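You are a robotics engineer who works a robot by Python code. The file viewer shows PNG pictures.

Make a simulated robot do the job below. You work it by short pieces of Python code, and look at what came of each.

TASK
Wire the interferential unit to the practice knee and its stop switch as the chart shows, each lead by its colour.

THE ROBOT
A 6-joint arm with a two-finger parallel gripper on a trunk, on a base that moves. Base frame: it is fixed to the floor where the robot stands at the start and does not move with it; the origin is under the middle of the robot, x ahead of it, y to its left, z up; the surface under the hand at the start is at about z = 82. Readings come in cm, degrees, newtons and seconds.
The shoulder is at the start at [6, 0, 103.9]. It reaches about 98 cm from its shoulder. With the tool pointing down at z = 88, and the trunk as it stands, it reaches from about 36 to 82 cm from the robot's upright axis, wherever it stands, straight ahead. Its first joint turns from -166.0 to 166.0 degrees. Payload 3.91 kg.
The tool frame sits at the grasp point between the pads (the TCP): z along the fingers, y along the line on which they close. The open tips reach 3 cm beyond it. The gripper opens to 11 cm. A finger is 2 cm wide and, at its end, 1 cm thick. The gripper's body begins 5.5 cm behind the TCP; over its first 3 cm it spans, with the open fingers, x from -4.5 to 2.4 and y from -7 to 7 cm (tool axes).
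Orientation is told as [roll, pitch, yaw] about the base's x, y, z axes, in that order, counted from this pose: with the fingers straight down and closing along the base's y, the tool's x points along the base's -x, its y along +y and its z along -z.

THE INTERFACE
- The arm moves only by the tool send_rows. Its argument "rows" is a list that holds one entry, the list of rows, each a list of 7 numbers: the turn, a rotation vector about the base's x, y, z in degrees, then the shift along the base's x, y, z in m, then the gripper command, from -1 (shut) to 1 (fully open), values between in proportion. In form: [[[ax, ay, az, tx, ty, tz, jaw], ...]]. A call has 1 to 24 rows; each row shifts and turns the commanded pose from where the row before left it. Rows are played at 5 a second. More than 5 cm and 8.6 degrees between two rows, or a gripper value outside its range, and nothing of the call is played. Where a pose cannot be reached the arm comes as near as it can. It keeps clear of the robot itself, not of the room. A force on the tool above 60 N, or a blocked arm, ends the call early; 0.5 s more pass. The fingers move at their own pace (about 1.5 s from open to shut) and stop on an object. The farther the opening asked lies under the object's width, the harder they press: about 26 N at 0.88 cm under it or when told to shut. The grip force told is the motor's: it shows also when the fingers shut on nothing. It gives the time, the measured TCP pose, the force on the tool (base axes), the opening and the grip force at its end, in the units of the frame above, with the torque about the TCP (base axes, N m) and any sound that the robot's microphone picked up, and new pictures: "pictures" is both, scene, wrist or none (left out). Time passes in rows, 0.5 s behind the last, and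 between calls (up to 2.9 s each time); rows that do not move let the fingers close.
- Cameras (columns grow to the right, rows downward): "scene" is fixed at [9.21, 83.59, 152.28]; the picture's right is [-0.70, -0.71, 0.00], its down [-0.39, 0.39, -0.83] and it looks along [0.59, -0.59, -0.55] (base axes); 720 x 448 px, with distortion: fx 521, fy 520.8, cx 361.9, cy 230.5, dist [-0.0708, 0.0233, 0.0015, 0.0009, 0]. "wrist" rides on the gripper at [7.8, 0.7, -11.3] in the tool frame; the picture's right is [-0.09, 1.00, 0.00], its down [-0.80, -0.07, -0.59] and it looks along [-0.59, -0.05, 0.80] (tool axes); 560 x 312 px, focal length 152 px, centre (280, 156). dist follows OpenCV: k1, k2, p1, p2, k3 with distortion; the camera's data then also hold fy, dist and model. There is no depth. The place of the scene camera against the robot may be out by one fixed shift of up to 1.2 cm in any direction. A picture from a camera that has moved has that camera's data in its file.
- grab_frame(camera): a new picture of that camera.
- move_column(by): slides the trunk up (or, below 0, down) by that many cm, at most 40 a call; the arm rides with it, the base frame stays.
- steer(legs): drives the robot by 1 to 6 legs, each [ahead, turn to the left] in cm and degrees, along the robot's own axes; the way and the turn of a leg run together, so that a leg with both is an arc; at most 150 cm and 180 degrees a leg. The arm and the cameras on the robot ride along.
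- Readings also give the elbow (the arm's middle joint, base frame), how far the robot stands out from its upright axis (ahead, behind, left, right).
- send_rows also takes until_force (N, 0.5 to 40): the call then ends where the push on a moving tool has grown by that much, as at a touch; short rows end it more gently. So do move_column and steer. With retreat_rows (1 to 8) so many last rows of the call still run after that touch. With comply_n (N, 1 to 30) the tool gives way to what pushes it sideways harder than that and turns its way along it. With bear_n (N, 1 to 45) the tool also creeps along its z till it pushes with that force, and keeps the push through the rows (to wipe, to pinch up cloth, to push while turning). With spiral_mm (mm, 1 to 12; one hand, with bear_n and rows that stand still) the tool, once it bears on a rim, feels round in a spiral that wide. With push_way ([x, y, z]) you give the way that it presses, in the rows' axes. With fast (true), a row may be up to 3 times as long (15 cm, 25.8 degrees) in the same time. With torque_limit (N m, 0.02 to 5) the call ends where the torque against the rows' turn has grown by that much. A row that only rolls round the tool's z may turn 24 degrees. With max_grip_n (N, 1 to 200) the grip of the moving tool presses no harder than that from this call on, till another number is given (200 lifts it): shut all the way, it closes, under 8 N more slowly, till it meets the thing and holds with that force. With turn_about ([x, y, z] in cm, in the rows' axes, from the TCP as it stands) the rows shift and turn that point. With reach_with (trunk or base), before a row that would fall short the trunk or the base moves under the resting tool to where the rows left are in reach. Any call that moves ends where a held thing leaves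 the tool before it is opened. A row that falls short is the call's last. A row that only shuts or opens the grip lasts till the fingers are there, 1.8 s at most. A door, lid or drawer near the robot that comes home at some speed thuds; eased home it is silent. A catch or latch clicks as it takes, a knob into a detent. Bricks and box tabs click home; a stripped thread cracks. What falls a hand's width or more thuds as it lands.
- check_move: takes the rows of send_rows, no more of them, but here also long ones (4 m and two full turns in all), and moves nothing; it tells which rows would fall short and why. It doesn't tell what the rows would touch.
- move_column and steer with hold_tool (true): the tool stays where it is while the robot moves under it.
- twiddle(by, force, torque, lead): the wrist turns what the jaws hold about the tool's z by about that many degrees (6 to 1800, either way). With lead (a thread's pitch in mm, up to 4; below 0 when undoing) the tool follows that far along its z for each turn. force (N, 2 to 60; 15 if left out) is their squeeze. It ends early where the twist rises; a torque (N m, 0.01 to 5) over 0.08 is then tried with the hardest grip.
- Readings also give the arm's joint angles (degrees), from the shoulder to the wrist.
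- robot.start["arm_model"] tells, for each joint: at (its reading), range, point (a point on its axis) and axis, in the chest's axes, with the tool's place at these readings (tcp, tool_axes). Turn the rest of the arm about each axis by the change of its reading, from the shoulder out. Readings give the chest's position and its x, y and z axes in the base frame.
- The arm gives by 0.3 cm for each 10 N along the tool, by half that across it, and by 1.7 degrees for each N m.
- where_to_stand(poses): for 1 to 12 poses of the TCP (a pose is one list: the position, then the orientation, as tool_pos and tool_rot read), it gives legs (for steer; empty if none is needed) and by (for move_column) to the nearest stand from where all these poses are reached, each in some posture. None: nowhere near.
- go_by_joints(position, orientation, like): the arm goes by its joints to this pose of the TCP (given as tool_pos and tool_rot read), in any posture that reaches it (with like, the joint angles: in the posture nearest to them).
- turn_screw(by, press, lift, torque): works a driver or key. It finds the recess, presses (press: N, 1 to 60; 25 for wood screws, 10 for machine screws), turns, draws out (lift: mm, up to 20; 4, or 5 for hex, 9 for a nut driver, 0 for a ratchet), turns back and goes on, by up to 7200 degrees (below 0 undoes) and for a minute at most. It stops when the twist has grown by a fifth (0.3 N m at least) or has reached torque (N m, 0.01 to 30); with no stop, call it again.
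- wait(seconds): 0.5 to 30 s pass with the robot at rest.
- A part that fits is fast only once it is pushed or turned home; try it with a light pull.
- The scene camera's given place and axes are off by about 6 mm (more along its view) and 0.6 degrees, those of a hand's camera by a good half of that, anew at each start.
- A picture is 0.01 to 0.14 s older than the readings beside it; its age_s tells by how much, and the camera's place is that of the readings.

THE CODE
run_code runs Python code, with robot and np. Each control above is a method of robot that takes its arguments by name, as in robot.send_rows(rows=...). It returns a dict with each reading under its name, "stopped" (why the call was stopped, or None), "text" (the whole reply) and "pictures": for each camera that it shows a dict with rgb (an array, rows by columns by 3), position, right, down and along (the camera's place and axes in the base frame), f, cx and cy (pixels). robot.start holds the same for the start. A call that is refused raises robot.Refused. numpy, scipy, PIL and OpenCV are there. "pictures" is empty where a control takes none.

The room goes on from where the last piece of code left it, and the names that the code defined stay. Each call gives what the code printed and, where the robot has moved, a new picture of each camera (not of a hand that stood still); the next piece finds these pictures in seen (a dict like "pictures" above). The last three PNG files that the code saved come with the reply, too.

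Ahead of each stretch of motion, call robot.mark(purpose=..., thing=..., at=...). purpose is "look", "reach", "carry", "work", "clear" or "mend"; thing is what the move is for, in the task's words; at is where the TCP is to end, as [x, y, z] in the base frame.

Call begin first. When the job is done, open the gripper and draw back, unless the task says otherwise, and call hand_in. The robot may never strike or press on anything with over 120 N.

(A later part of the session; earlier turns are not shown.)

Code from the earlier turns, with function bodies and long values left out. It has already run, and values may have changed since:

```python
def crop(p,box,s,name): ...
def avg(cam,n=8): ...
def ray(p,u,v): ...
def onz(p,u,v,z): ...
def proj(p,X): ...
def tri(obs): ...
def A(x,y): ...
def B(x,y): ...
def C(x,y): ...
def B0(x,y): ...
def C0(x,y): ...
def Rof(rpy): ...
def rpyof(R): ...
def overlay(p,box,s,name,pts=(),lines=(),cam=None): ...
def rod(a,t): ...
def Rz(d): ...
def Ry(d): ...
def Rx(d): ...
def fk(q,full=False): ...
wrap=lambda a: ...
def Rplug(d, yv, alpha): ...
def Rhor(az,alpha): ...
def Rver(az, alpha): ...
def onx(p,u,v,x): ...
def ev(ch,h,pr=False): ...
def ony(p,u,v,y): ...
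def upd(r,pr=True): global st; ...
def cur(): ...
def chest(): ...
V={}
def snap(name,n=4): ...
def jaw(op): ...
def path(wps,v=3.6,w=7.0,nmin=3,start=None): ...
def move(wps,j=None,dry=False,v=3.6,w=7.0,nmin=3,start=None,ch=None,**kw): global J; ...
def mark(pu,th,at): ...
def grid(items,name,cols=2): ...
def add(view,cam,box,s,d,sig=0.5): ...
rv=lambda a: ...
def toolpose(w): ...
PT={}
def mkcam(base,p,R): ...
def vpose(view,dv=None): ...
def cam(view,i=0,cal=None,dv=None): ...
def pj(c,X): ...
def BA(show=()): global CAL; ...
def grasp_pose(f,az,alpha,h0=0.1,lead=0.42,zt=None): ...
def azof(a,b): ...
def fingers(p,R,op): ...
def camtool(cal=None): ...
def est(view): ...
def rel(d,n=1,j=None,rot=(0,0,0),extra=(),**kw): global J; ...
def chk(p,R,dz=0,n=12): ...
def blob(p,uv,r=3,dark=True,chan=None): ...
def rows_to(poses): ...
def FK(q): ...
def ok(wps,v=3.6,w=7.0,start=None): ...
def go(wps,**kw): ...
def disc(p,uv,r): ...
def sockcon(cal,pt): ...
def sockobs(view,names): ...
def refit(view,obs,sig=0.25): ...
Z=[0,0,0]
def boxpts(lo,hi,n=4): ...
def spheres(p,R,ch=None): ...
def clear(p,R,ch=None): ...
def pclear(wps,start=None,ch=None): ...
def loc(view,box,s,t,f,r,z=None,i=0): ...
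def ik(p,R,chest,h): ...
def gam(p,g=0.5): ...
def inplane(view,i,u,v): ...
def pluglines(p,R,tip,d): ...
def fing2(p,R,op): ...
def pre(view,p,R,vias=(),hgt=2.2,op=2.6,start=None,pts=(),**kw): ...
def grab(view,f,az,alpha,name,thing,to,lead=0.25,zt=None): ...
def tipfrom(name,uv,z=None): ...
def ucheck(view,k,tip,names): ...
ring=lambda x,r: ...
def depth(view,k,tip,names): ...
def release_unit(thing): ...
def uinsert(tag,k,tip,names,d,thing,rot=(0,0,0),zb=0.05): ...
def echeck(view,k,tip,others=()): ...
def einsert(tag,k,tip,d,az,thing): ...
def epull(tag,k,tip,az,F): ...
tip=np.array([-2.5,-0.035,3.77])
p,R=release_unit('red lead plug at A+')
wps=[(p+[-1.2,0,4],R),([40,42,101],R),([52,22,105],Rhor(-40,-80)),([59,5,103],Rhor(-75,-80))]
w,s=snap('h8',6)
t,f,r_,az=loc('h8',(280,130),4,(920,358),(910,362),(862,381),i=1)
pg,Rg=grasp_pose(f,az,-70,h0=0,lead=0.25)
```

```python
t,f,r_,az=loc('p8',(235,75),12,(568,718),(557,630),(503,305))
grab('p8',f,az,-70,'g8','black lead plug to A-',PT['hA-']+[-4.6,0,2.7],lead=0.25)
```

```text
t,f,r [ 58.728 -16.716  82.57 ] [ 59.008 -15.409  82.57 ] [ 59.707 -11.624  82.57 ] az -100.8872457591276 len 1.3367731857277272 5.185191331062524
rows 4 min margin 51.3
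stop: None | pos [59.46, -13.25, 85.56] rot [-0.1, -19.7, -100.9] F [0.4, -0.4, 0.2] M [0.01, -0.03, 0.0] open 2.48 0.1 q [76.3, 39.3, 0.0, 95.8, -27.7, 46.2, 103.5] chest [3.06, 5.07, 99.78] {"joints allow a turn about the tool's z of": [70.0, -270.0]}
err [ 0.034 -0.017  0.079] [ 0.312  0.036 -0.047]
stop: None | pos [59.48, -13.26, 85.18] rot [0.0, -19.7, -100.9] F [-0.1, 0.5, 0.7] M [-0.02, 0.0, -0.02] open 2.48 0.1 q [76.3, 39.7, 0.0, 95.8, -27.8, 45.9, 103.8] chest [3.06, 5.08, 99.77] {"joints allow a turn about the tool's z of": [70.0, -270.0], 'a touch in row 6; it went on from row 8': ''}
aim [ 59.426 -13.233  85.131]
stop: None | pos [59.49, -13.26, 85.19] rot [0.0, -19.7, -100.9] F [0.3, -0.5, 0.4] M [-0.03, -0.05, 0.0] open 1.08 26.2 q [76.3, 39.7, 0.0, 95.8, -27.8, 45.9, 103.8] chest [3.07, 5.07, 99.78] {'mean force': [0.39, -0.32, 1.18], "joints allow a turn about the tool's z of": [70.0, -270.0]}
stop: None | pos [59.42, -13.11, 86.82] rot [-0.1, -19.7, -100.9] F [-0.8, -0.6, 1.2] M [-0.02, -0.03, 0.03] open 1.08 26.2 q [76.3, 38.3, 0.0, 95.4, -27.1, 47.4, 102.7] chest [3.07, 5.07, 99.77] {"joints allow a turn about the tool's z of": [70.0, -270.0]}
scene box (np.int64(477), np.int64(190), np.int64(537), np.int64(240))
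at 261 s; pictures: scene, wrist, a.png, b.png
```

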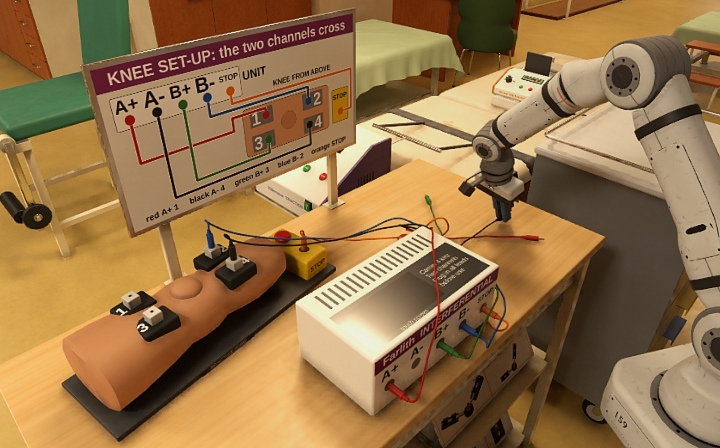

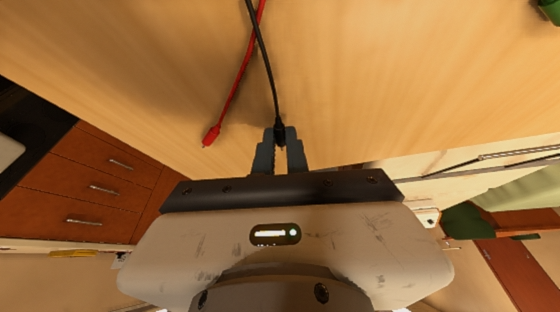

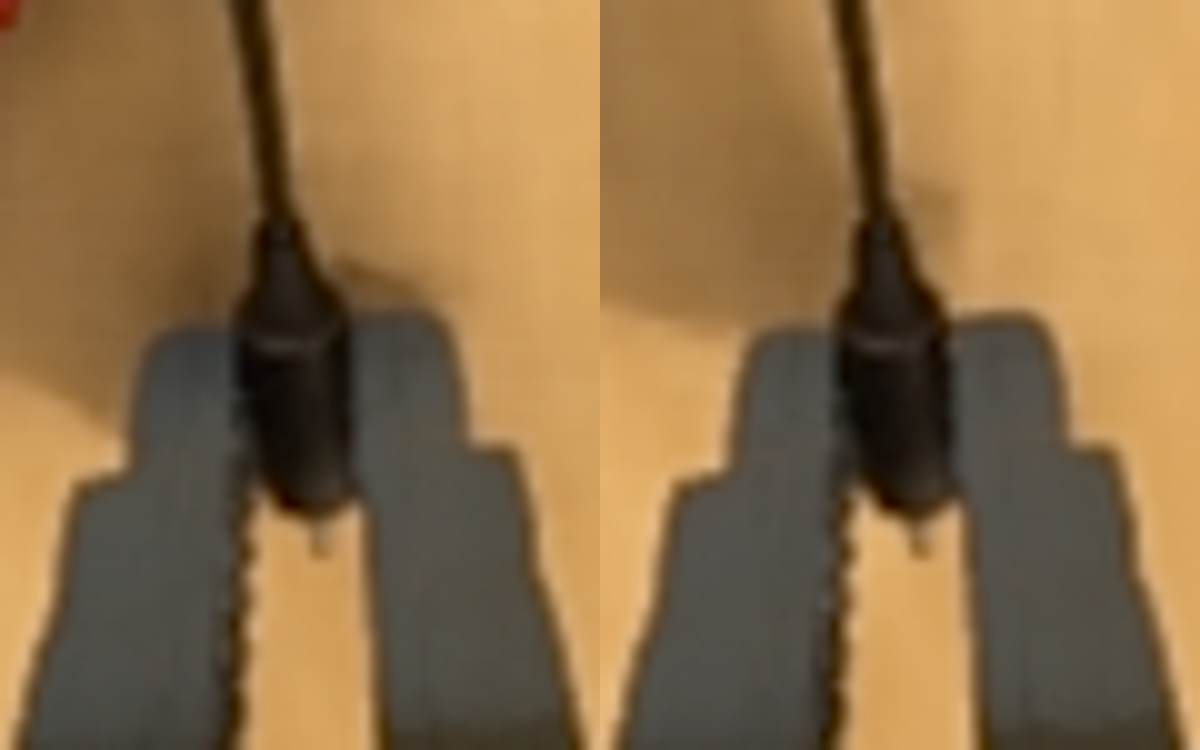

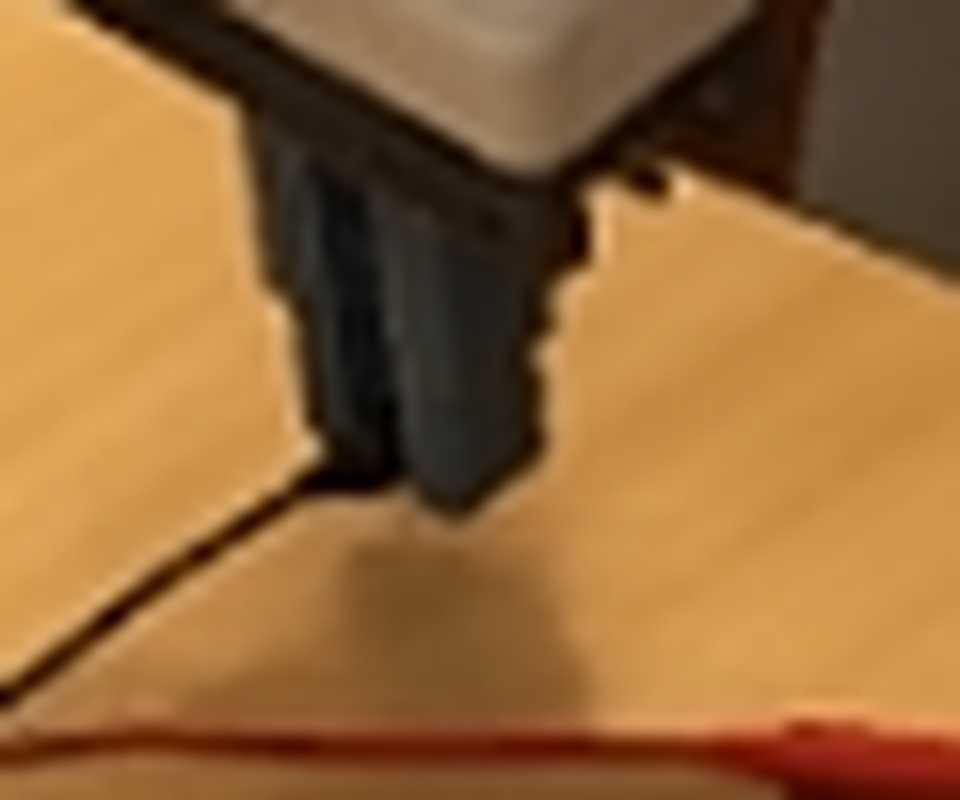

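```python
tip=tipfrom('g8',(282.0,150.6))
# red cable: scene polyline (h8) against wrist rays (u7k)
sc=np.array([(632,715),(626,790),(605,860),(585,930),(575,990),(560,1050),(540,1085),(515,1080)])/4+[280,130]
wr=np.array([(204,179),(215,165),(230,148),(243,129),(256,116),(268,111.5)])
def dense(a,n=30): return np.concatenate([np.linspace(x,y,n) for x,y in zip(a[:-1],a[1:])])
for q in wr:
    o1,r1=ray(cam('u7k'),*q); best=None
    for z_ in dense(sc):
        o2,r2=ray(cam('h8',1),*z_); A=np.c_[r1,-r2]; l=np.linalg.lstsq(A,o2-o1,rcond=None)[0]; e=np.linalg.norm(A@l-(o2-o1))
        if best is None or e<best[0]: best=(e,o1+l[0]*r1)
    print(q,best)
Ru=Rhor(0,-70); pu=PT['hA-']-[1,0,0]-Ru@tip; print(pu)
wps=[([58.5,-9,95],Rhor(-90,-70)),([54,2,103],Rhor(-55,-70)),([50,15,105],Rhor(-20,-70)),([43,30,103],Ru),([35.5,37.5,98],Ru),([35.3,37.7,92],Ru),(pu,Ru)]
print(pclear(wps)); move(wps,dry=True); print(ok(wps))
```

```text
tip [-2.475 -0.051  3.665]
[204. 179.] (np.float64(0.013854562584883778), array([40.945, 37.057, 91.844]))
[215. 165.] (np.float64(0.013044303416577174), array([40.597, 37.976, 90.695]))
[230. 148.] (np.float64(0.007943273083513438), array([39.828, 39.467, 89.502]))
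[243. 129.] (np.float64(0.024639787232576617), array([39.222, 40.669, 87.899]))
[256. 116.] (np.float64(0.019724168315838418), array([38.773, 41.92 , 86.832]))
[268.  111.5] (np.float64(0.00018692229974226214), array([38.754, 43.041, 86.391]))
[38.371 37.782 89.492]
{'unit': (2.8, 'body')}
rows 26 min margin 12.9
[ 59.4 -13.1  86.8] [ 76.  38.  95. -27.  48. 103.] 52
[ 59.2 -12.   89.7] [ 75.  35.  97. -26.  49.  99.] 50
[58.4 -8.6 95.4] [ 72.  27. 100. -25.  51.  91.] 47
[56.8 -4.6 99.4] [ 69.  19. 105. -24.  50.  80.] 42
[ 54.8  -0.1 102.3] [ 65.  12. 110. -22.  48.  69.] 35
[ 53.1   4.7 103.7] [ 60.   7. 114. -20.  46.  59.] 30
[ 51.7   9.7 104.6] [ 55.   3. 117. -18.  45.  49.] 26
[ 50.   15.1 105. ] [ 48.   1. 120. -15.  43.  40.] 23
[ 47.4  21.5 104.5] [ 39.  -1. 122. -15.  42.  41.] 22
[ 44.2  28.1 103.4] [ 29.  -1. 124. -17.  41.  44.] 21
[ 39.6  33.8 101.6] [ 18.  -1. 127. -21.  40.  56.] 20
[35.5 37.5 98. ] [  9.   3. 130. -26.  37.  70.] 17
[35.7 37.7 91.2] [  9.  11. 134. -36.  27.  82.] 13
[38.4 37.8 89.5] [ 12.  15. 132. -38.  24.  81.] 15
[38.4 37.8 89.5] [ 12.  15. 132. -38.  24.  81.] 15
every row is in reach
True
at 261 s; pictures: scene, wrist
```

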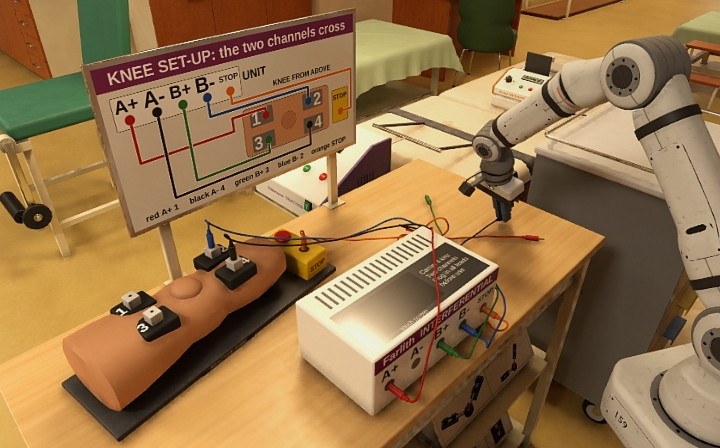

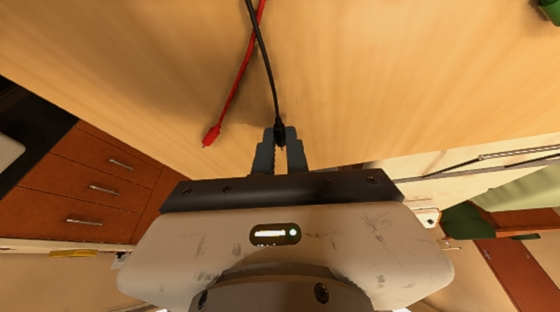

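```python
wps=[([58.5,-9,95],Rhor(-90,-70)),([55,2,104],Rhor(-55,-70)),([52,15,106],Rhor(-20,-70)),([46,30,104],Ru),([38,36.8,100],Ru)]
print(pclear(wps)); go(wps,v=3.2)
w,s=snap('c3',4); crop(s,(180,130,620,430),3,'a.png'); crop(w,(0,0,400,220),3,'b.png')
```

```text
{}
rows 24 min margin 20.1
stop: None | pos [38.11, 36.72, 99.78] rot [-0.1, -20.0, -0.1] F [0.9, -0.5, -0.3] M [0.0, 0.0, 0.03] open 1.08 25.7 q [12.6, 2.3, 0.0, 127.2, -23.4, 39.0, 63.7] chest [3.08, 5.08, 99.77] {"joints allow a turn about the tool's z of": [110.0, -230.0]}
err [ 0.11 -0.08 -0.22] [-0.094  0.    -0.134]
at 266 s; pictures: scene, wrist, a.png, b.png
```

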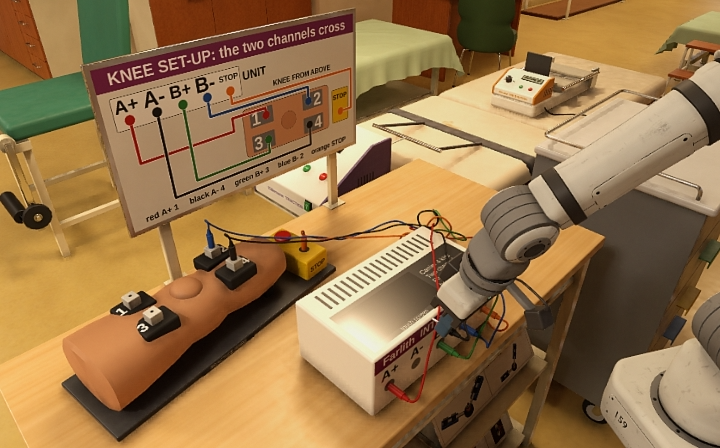

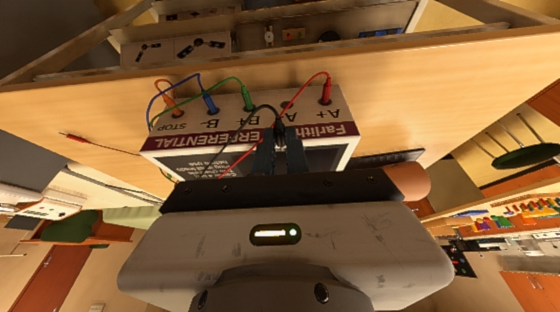

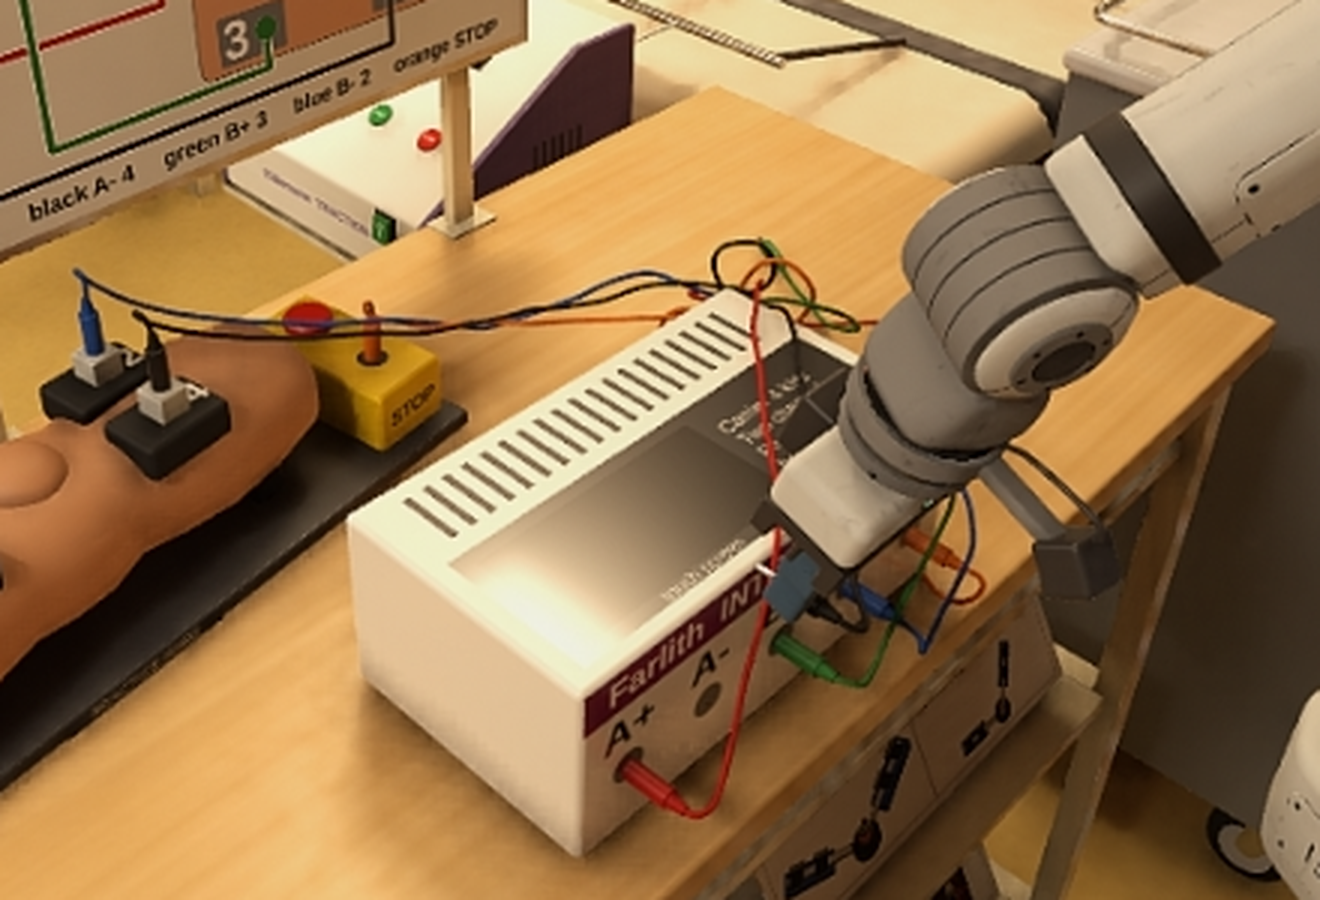

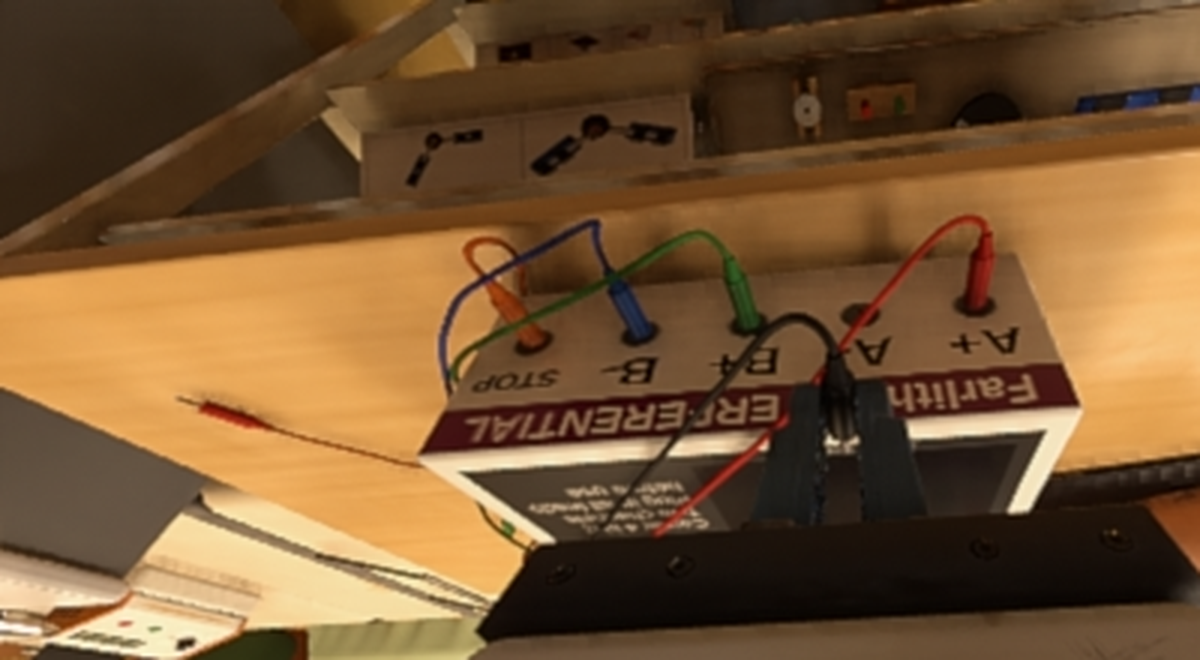

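```python
wps=[([36.0,37.6,95],Ru),([36.1,37.8,91.3],Ru),(pu+[-0.8,0,0.1],Ru),(pu,Ru)]
print(pclear(wps)); go(wps,v=1.8)
d=ucheck('u8','A-',tip,None)
grid([(gam(V['g8b'][0],.7),(255,105,305,170),10),(gam(V['u8'][0],.6),(255,105,305,170),10)],'c.png')
```

```text
{'unit': (2.8, 'body')}
rows 9 min margin 13.6
stop: None | pos [38.24, 37.89, 89.55] rot [0.1, -20.2, 0.4] F [0.5, -0.8, -0.8] M [-0.07, 0.01, 0.03] open 1.08 26.4 q [11.7, 14.4, 0.0, 132.3, -38.5, 24.0, 81.5] chest [3.08, 5.09, 99.77] {"joints allow a turn about the tool's z of": [90.0, -250.0]}
err [-0.131  0.108  0.058] [ 0.095 -0.2    0.434]
hole-tip [ 1.166 -0.037 -0.053] [  0.161 -20.232   0.357]
(np.int64(391), np.int64(334), np.int64(471), np.int64(404))
at 268 s; pictures: scene, wrist, a.png, b.png, c.png
```

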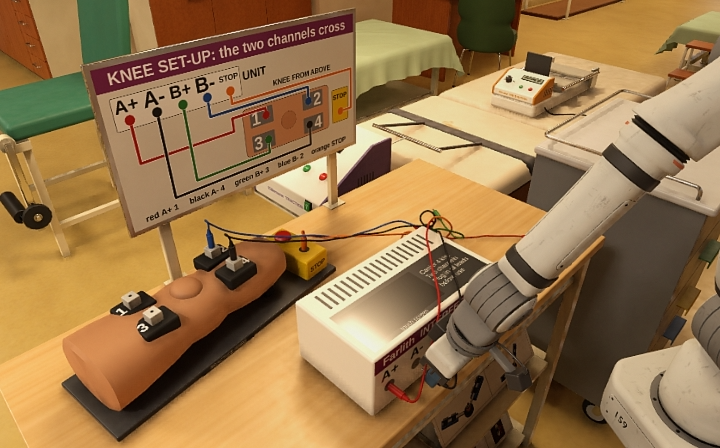

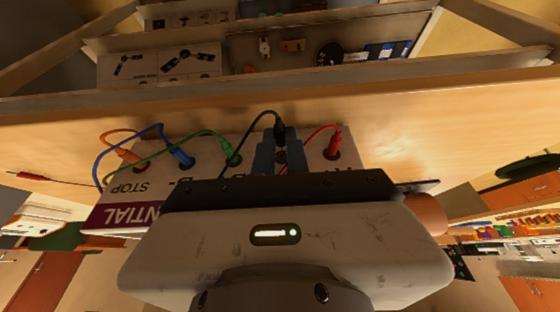

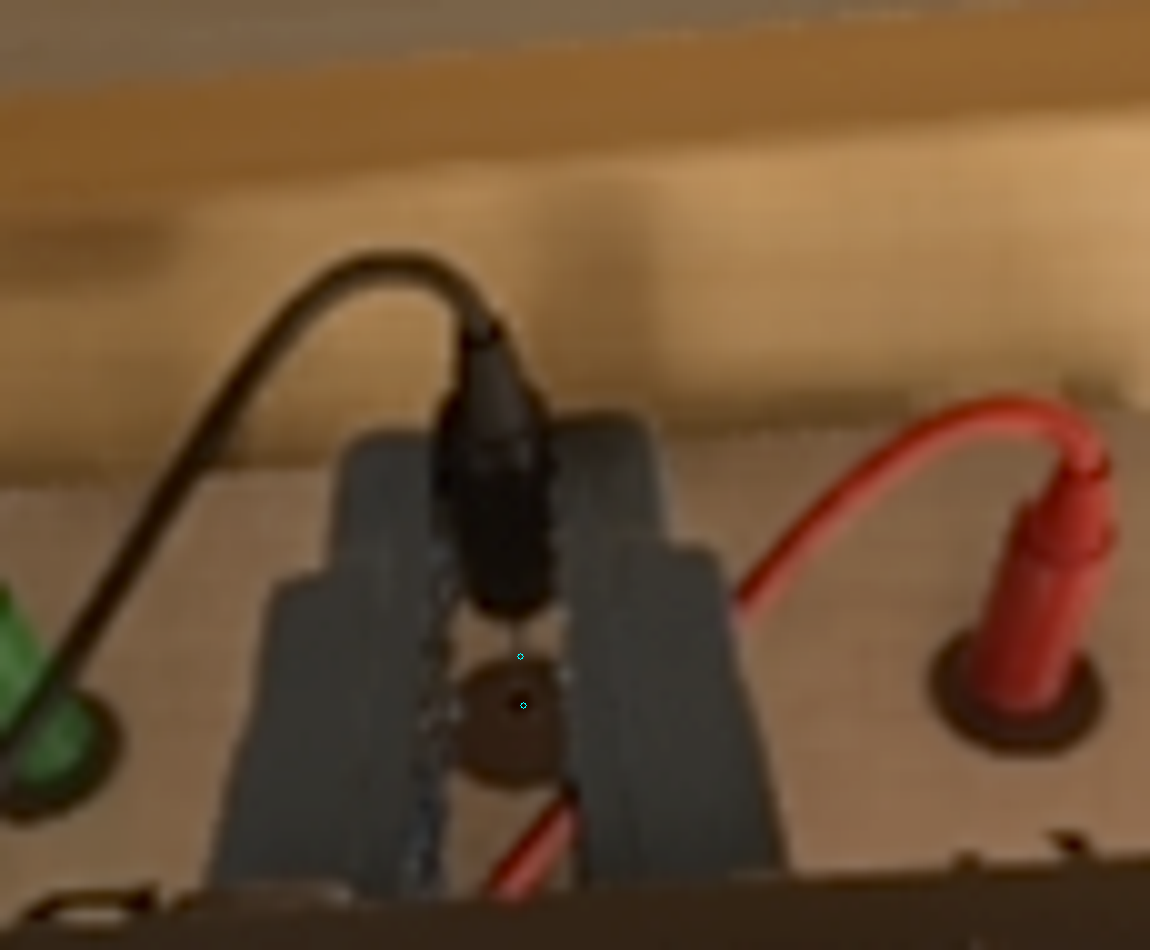

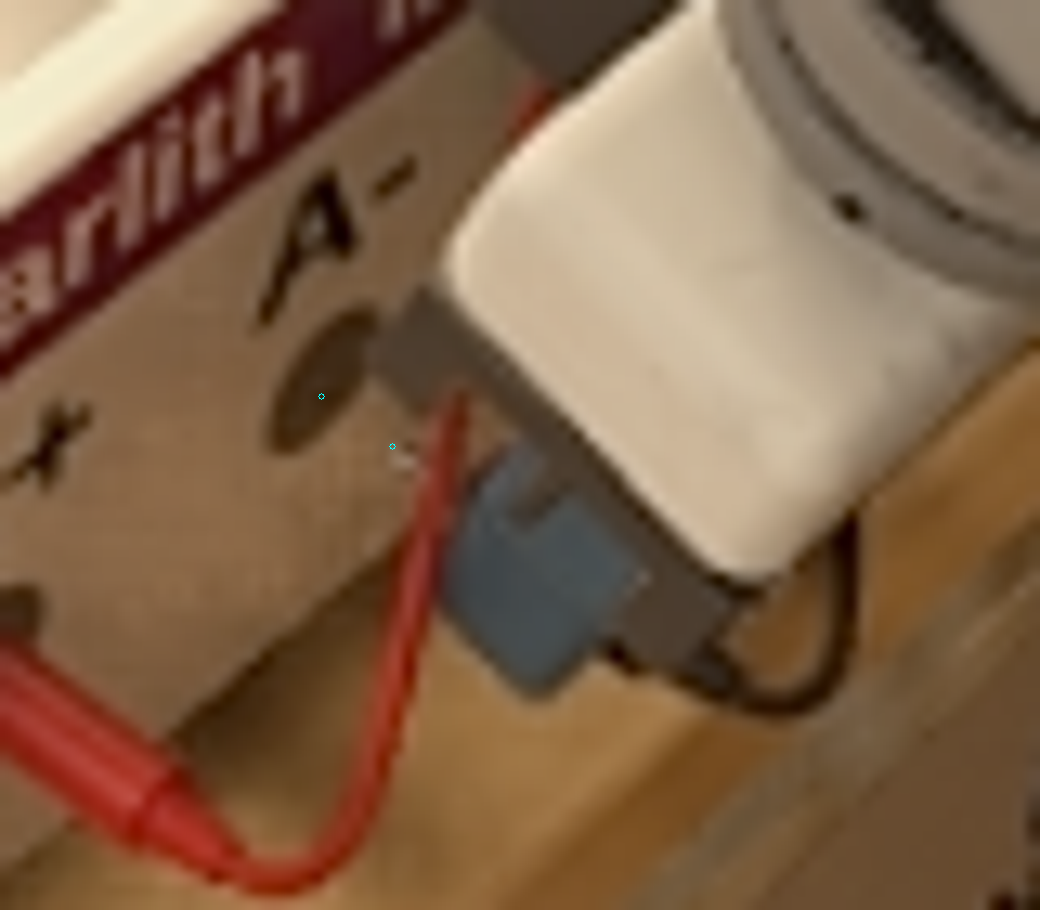

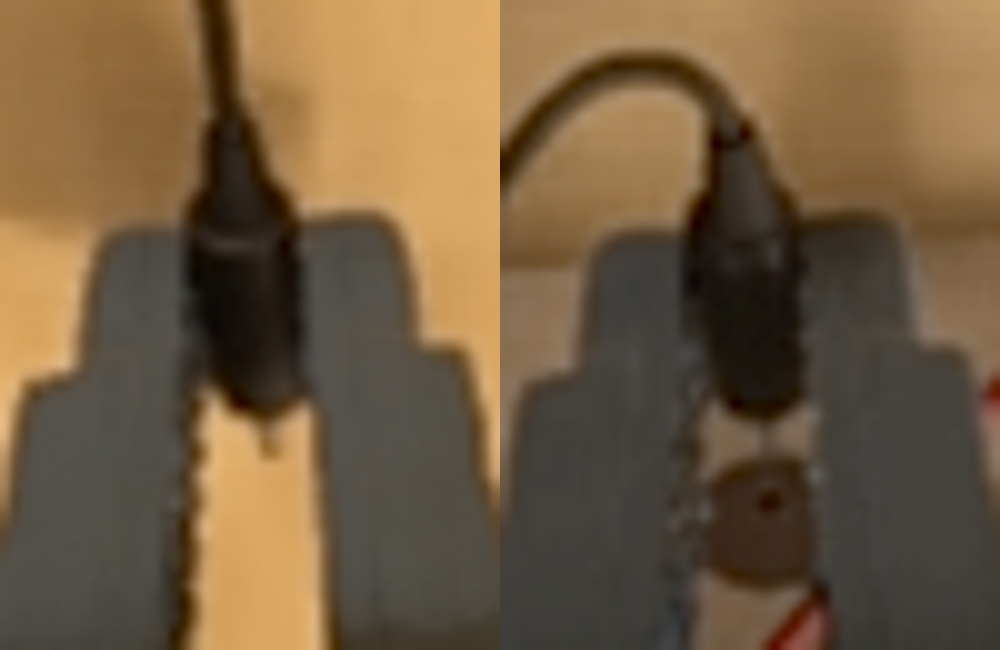

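```python
refit('u8',sockobs('u8',['A-']))
tip=np.array([-2.475,-0.07,3.68])
p,R=vpose('u8'); d=PT['hA-']-p-R@tip; print(d)
d,done=uinsert('u8','A-',tip,None,d,'black lead plug into A-'); print(done)
vv='u8j' if 'u8j' in V else 'u8i'
crop(gam(V[vv][0],.7),(230,85,360,180),8,'a.png')
```

```text
hA- [282.004 155.135] [-0.295 -0.381]
dv [ 0.022  0.026  0.032  0.002 -0.007  0.004]
[ 1.138 -0.044 -0.071]
stop: stopped in row 14: the force on the tool changed by as much as was asked; the commanded pose now lies on the row's line, as far along as the tool got | pos [40.33, 37.7, 89.56] rot [0.0, -19.7, 0.4] F [-0.7, -0.8, -2.2] M [-0.04, 0.05, 0.02] open 1.08 26.0 q [14.1, 15.9, 0.0, 129.7, -35.6, 24.2, 76.3] chest [3.07, 5.09, 99.77] {"joints allow a turn about the tool's z of": [90.0, -250.0], 'stopped in row 14': "the force on the tool changed by as much as was asked; the commanded pose now lies on the row's line, as far along as the tool got"}
hole-tip [-0.885  0.051  0.018]
stop: None | pos [40.78, 37.7, 89.62] rot [-0.2, -19.7, 0.5] F [-8.2, 1.2, -4.2] M [-0.01, 0.32, 0.05] open 1.08 25.7 q [14.7, 16.4, 0.0, 129.1, -35.0, 24.3, 75.1] chest [3.05, 5.06, 99.93] {'mean force': [-8.9, 1.09, -3.8], "joints allow a turn about the tool's z of": [90.0, -250.0], 'heard': 'snap'}
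hole-tip [-1.339  0.088 -0.041]
True
at 273 s; pictures: scene, wrist, a.png
```

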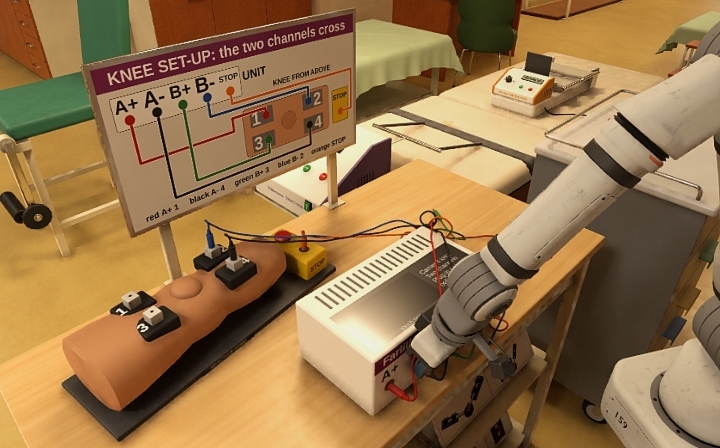

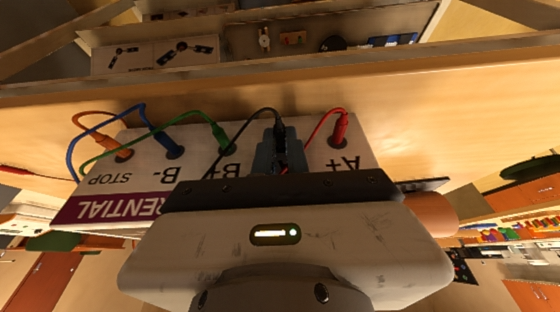

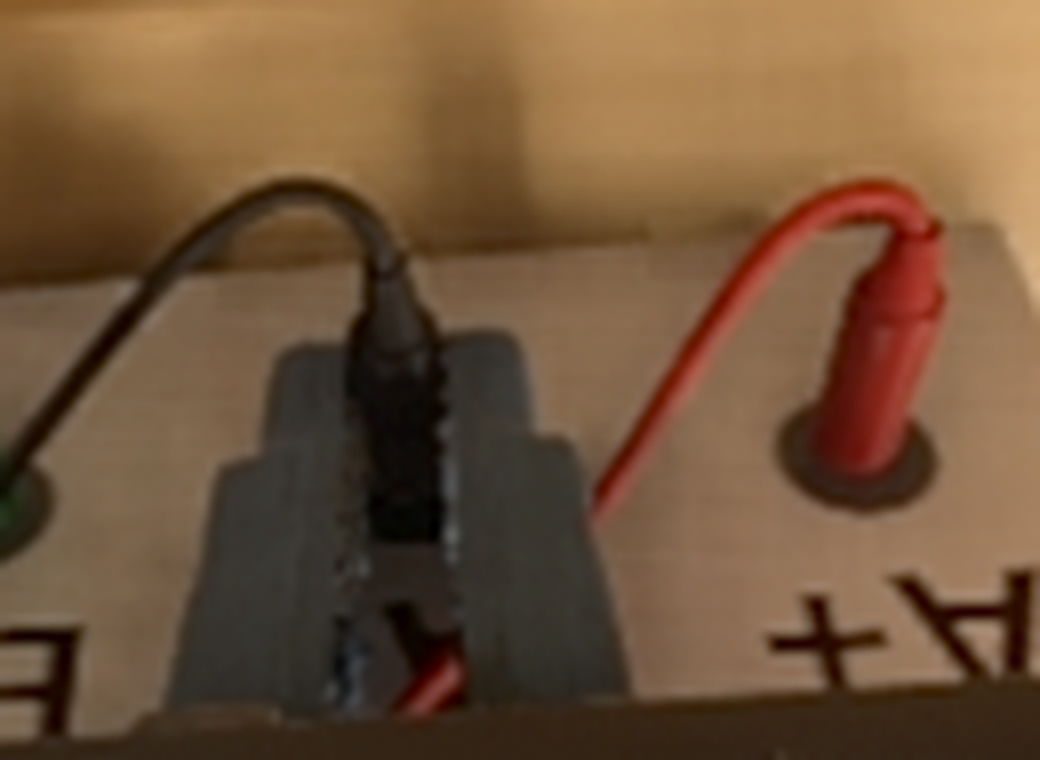

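```python
r=rel([-0.5,0.02,-0.1],2,extra=[Z]*3); d=depth('u8k','hA-',tip,None)
w,s=snap('u8l',8)
crop(s,(380,185,560,275),8,'a.png'); crop(w,(0,90,200,250),6,'b.png')
```

```text
stop: None | pos [40.75, 37.7, 89.59] rot [0.1, -20.3, 0.1] F [3.0, -1.0, -2.6] M [0.0, 0.02, -0.01] open 1.08 26.1 q [14.4, 16.2, 0.0, 129.5, -36.8, 23.8, 77.4] chest [3.06, 5.06, 99.9] {'mean force': [3.05, -0.94, -2.93], "joints allow a turn about the tool's z of": [90.0, -250.0]}
hole-tip [-1.338  0.102 -0.079]
at 274 s; pictures: scene, wrist, a.png, b.png
```

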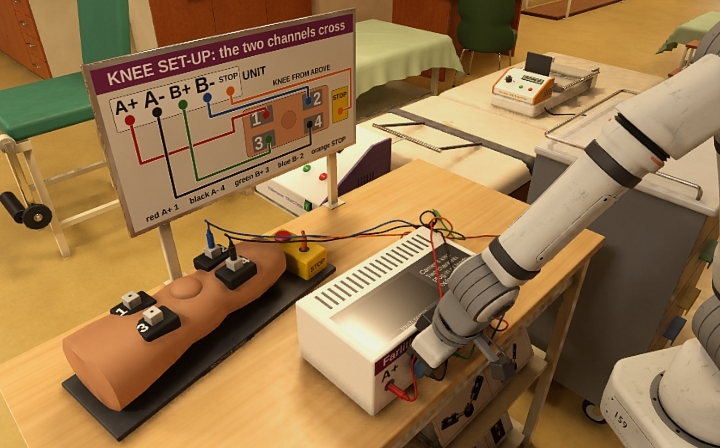

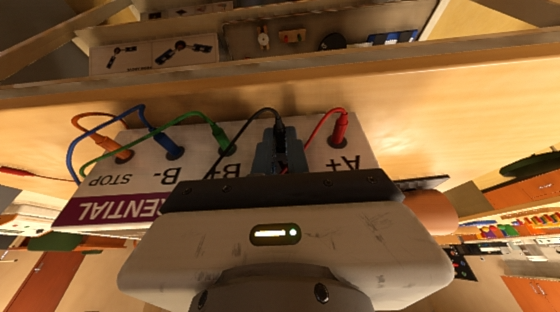

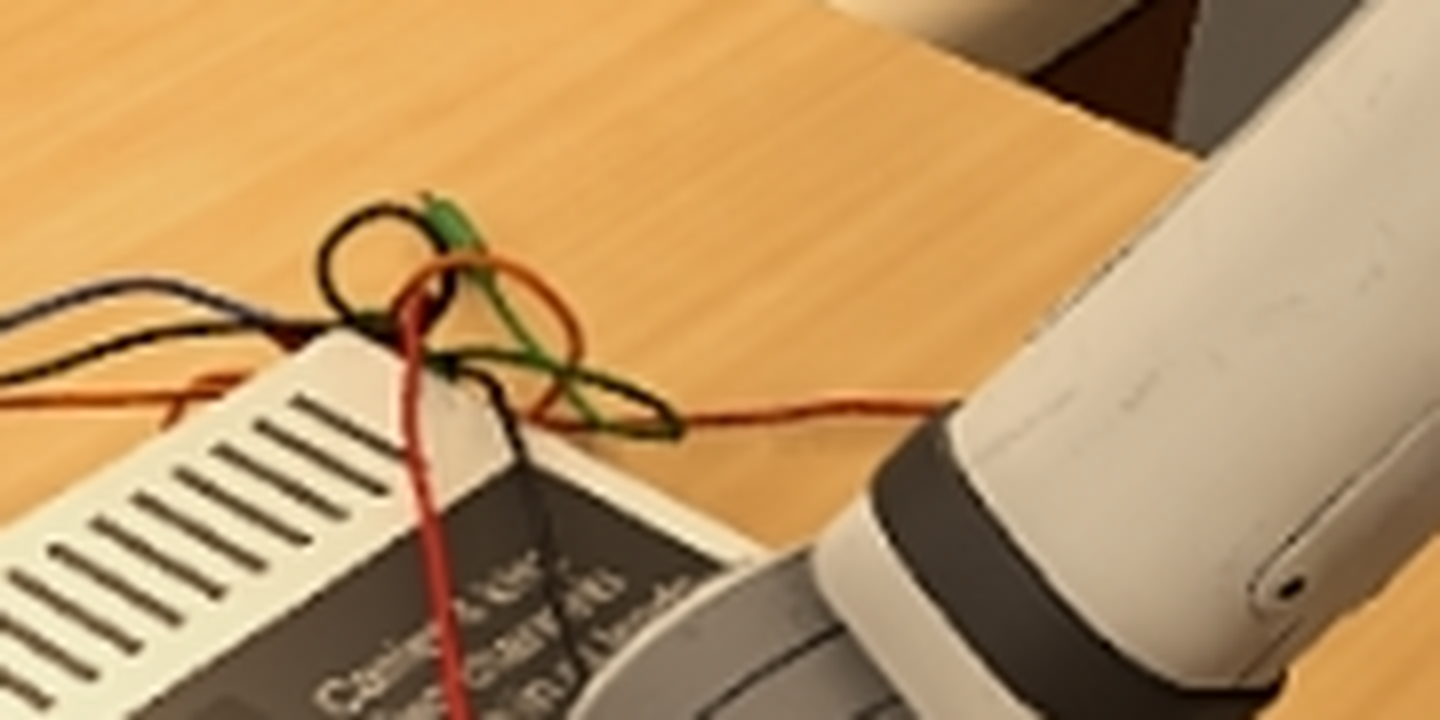

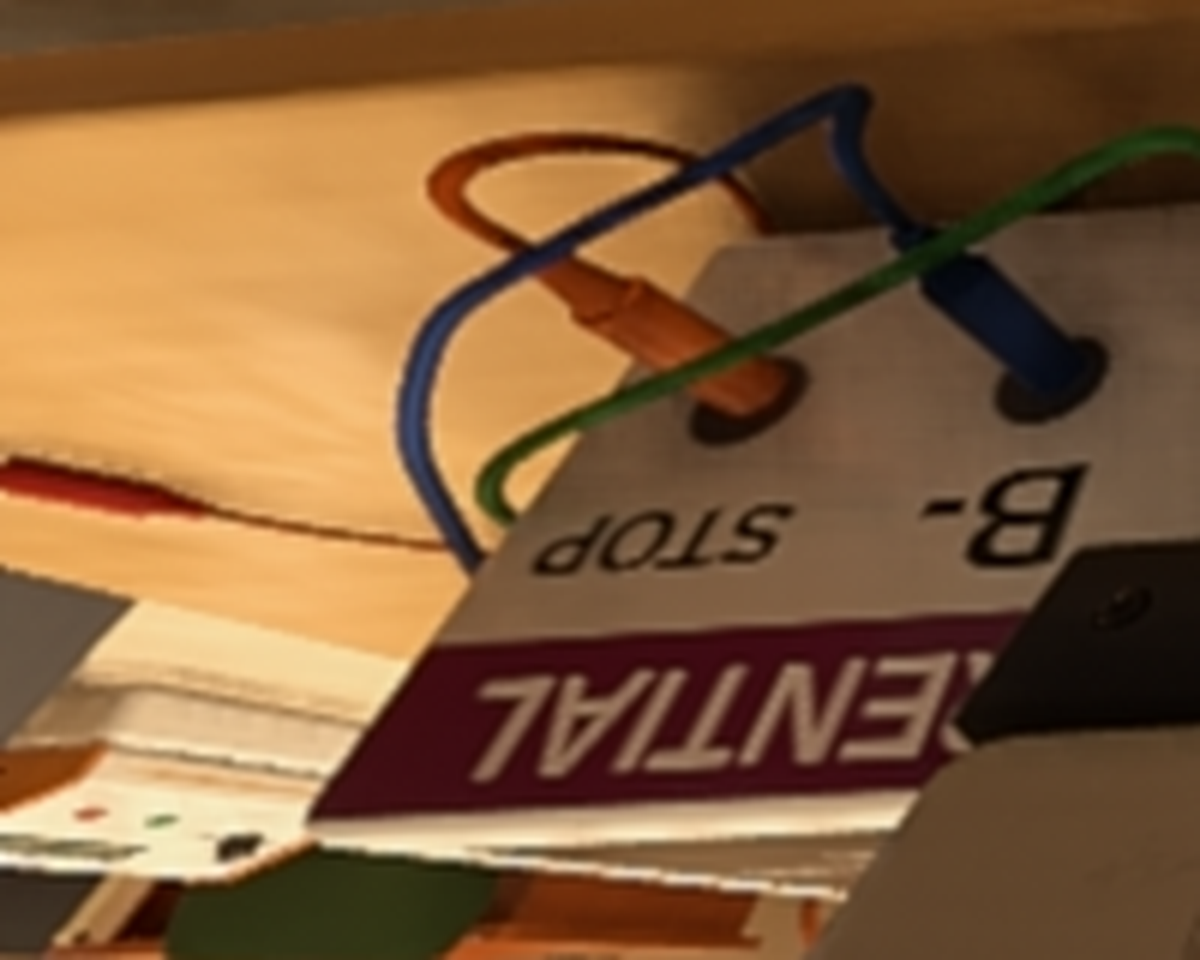

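```python
print(rpyof(Rhor(-160,50)),rpyof(Rhor(-35,50)),rpyof(Rver(30,50)))
p,R=release_unit('black lead plug at A-')
mark('reach','red lead free plug',[53,-11,85])
wps=[(p+[-1.8,0,4],R),([39.5,36.5,101],R),([52,24,107],Rof([0,-8,10])),([62,14,107],Rof([0,0,20]))]
print(pclear(wps)); go(wps,j=jaw(2.6))
w,s=snap('h9',8); crop(gam(w,.8),(100,0,460,180),4,'a.png'); crop(s,(280,130,620,430),4,'b.png')
```

```text
[ 0. 40. 20.] [ -0.  40. 145.] [ -0. -50.  30.]
stop: None | pos [40.68, 37.7, 89.69] rot [0.1, -20.3, 0.2] F [-0.1, -0.3, -0.3] M [-0.02, -0.01, 0.01] open 2.48 0.1 q [14.3, 16.1, 0.0, 129.5, -36.6, 24.0, 77.2] chest [3.02, 5.05, 99.91] {'mean force': [-0.43, -0.45, 0.55], "joints allow a turn about the tool's z of": [90.0, -250.0]}
{'unit': (1.9, 'body')}
rows 15 min margin 17.1
stop: None | pos [62.0, 13.99, 106.9] rot [0.1, 0.3, 20.0] F [0.8, 0.0, 0.4] M [0.0, 0.0, 0.02] open 2.47 0.1 q [55.5, 23.8, 0.0, 83.8, 0.0, 72.7, -16.1] chest [3.02, 5.04, 99.91] {"joints allow a turn about the tool's z of": [180.0, -150.0]}
err [ 0.   -0.01 -0.1 ] [-0.009  0.316 -0.   ]
at 279 s; pictures: scene, wrist, a.png, b.png
```

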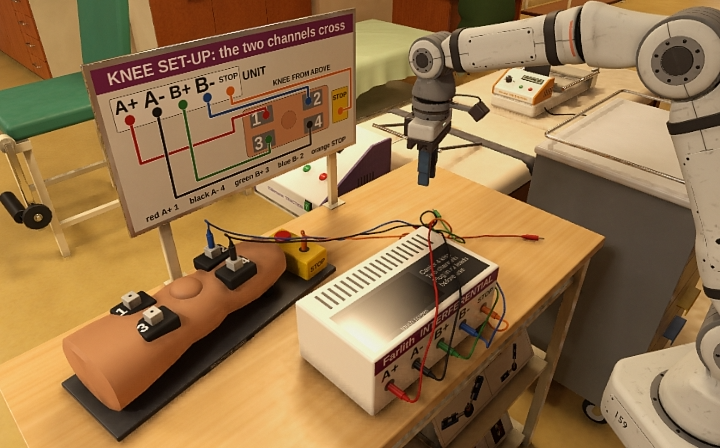

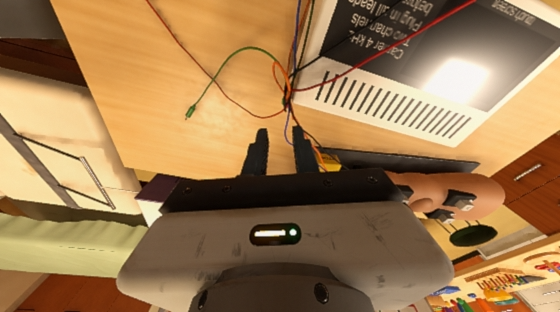

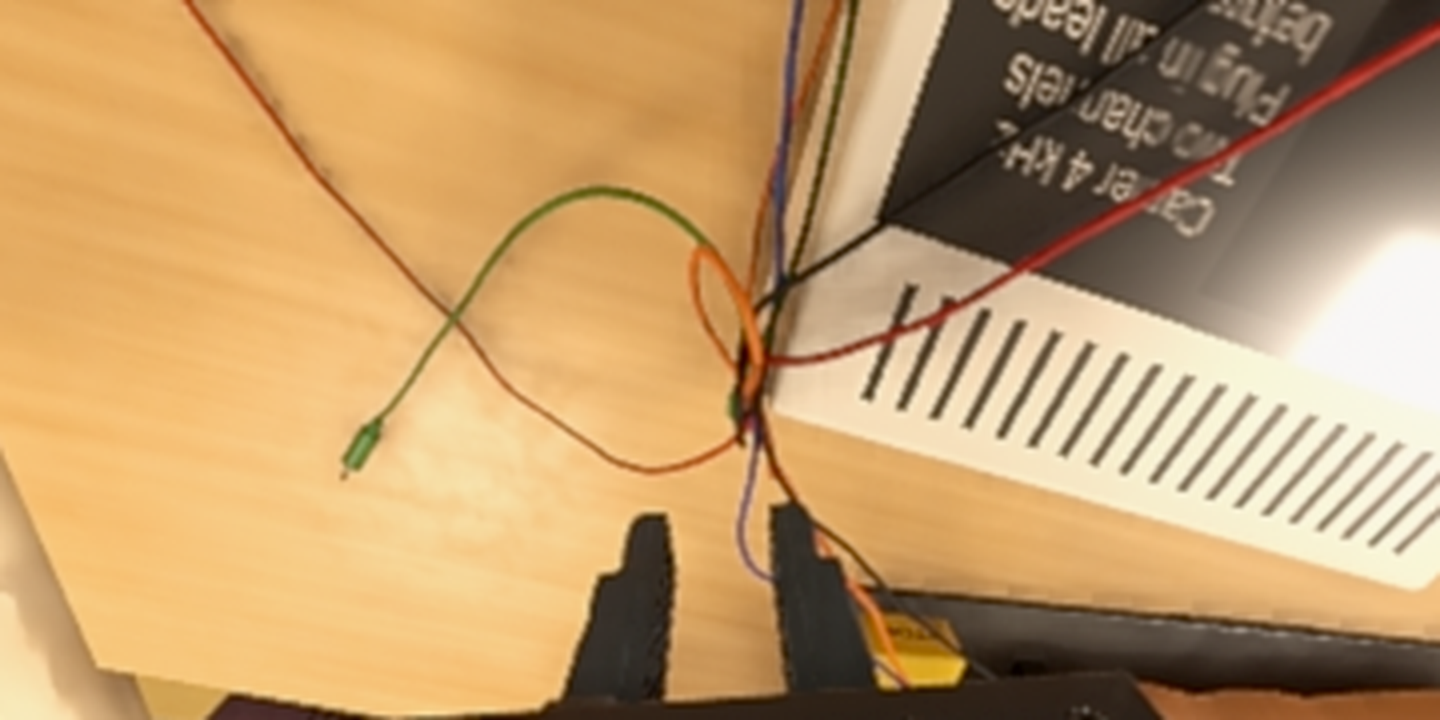

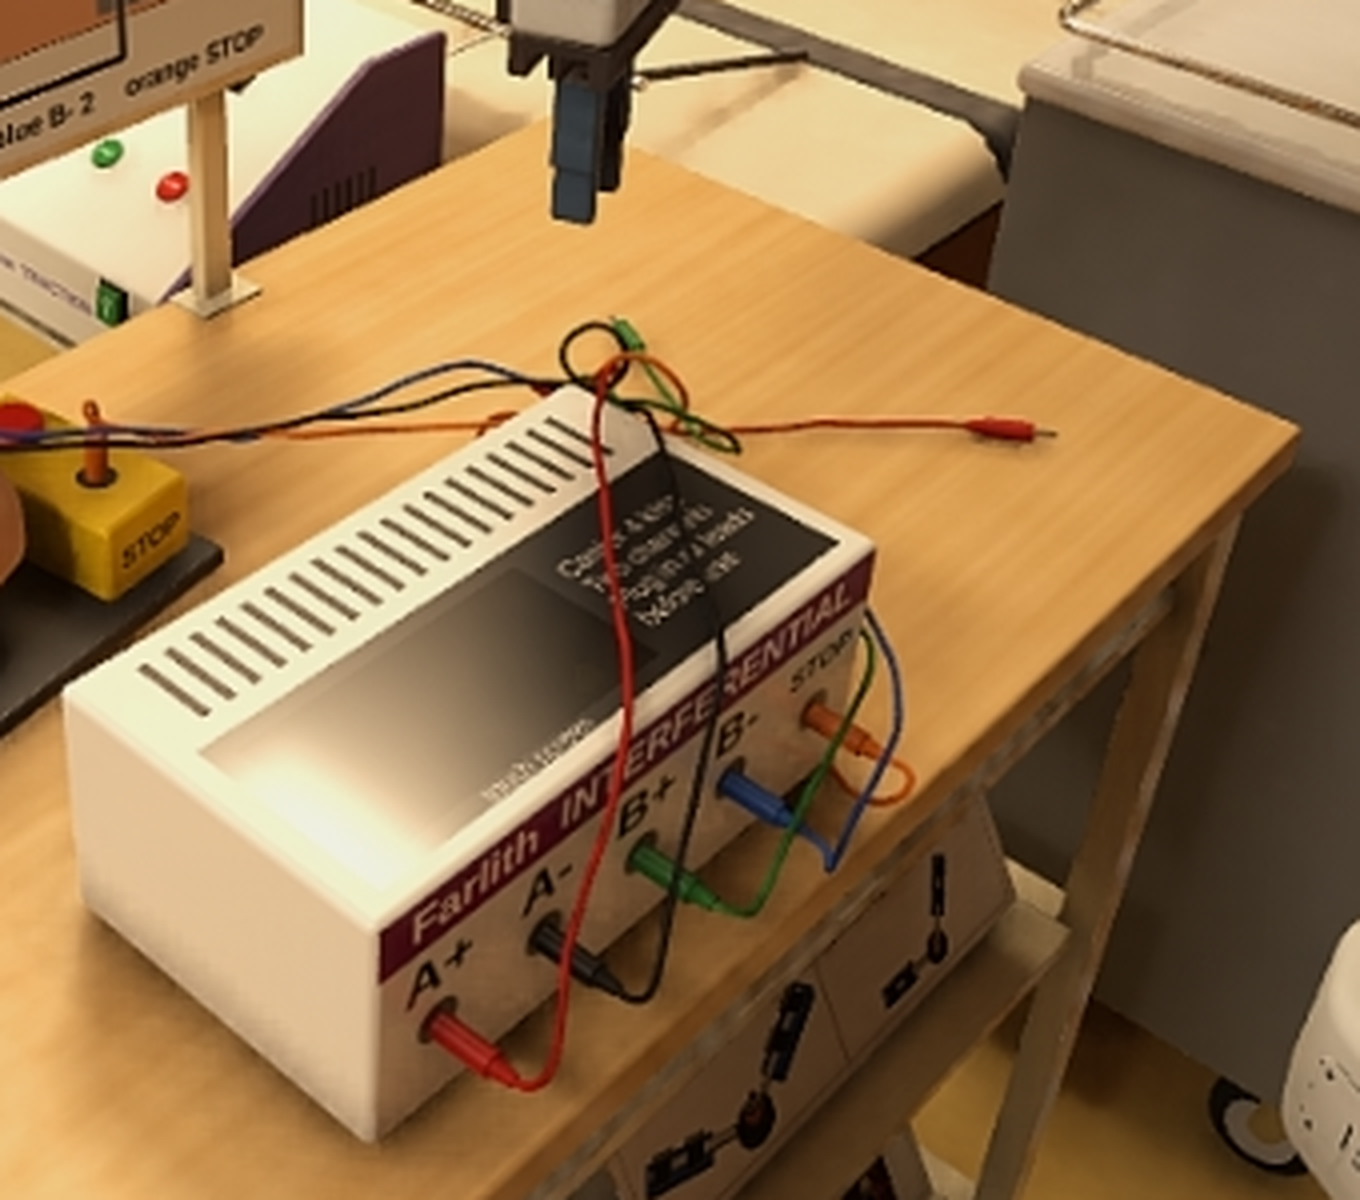

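```python
w,s=snap('h9',16)
crop(gam(w,.6),(255,45,325,135),13,'a.png'); crop(gam(s,.65),(385,200,475,255),16,'b.png')
def T2(wp,sp):
    o1,r1=ray(cam('h9'),*wp); o2,r2=ray(cam('h9',1),*sp); A=np.c_[r1,-r2]; l=np.linalg.lstsq(A,o2-o1,rcond=None)[0]; return (o1+l[0]*r1).round(1),round(float(np.linalg.norm(A@l-(o2-o1))),2)
print('green',loc('h9',(100,0),4,(342,479),(349,468),(380,420)))
print('red',loc('h9',(280,130),4,(1055,434),(1033,432),(966,425),i=1))
def match(wr,sc,view='h9'):
    out=[]
    for q in wr:
        b=min((T2(q,z_) for z_ in dense(sc)),key=lambda a:a[1]); out.append(b[0]); print(q,b)
    return np.array(out)
G=match(np.array([(380,420),(455,315),(520,228),(600,190),(660,208),(705,250)])/4+[100,0],np.array([(640,352),(665,395),(690,430),(715,446),(737,450),(735,437),(700,420),(660,404),(615,400)])/4+[280,130])
print(np.linalg.norm(np.diff(G,axis=0),axis=1).sum())
```

```text
t,f,r [74.911 -6.898 82.57 ] [74.043 -6.413 82.57 ] [70.467 -4.39  82.57 ] az -29.443279827766354 len 0.9940683259011984 5.103208588632659
green (array([74.911, -6.898, 82.57 ]), array([74.043, -6.413, 82.57 ]), array([70.467, -4.39 , 82.57 ]), np.float64(-29.443279827766354))
t,f,r [ 48.718 -15.159  82.57 ] [ 49.729 -14.416  82.57 ] [ 52.866 -12.226  82.57 ] az -144.73628897234335 len 1.2551646261904168 5.080185656179793
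red (array([ 48.718, -15.159,  82.57 ]), array([ 49.729, -14.416,  82.57 ]), array([ 52.866, -12.226,  82.57 ]), np.float64(-144.73628897234335))
[195. 105.] (array([73. , -7. , 76.9]), 0.03)
[213.75  78.75] (array([63.2,  0.3, 84. ]), 0.01)
[230.  57.] (array([58.2,  4. , 87.1]), 0.0)
[250.   47.5] (array([55.8,  7.5, 89.3]), 0.0)
[265.  52.] (array([55.7, 10. , 90.8]), 0.02)
[276.25  62.5 ] (array([56.4, 11.9, 93. ]), 0.01)
31.77010145545855
at 279 s; pictures: a.png, b.png
```

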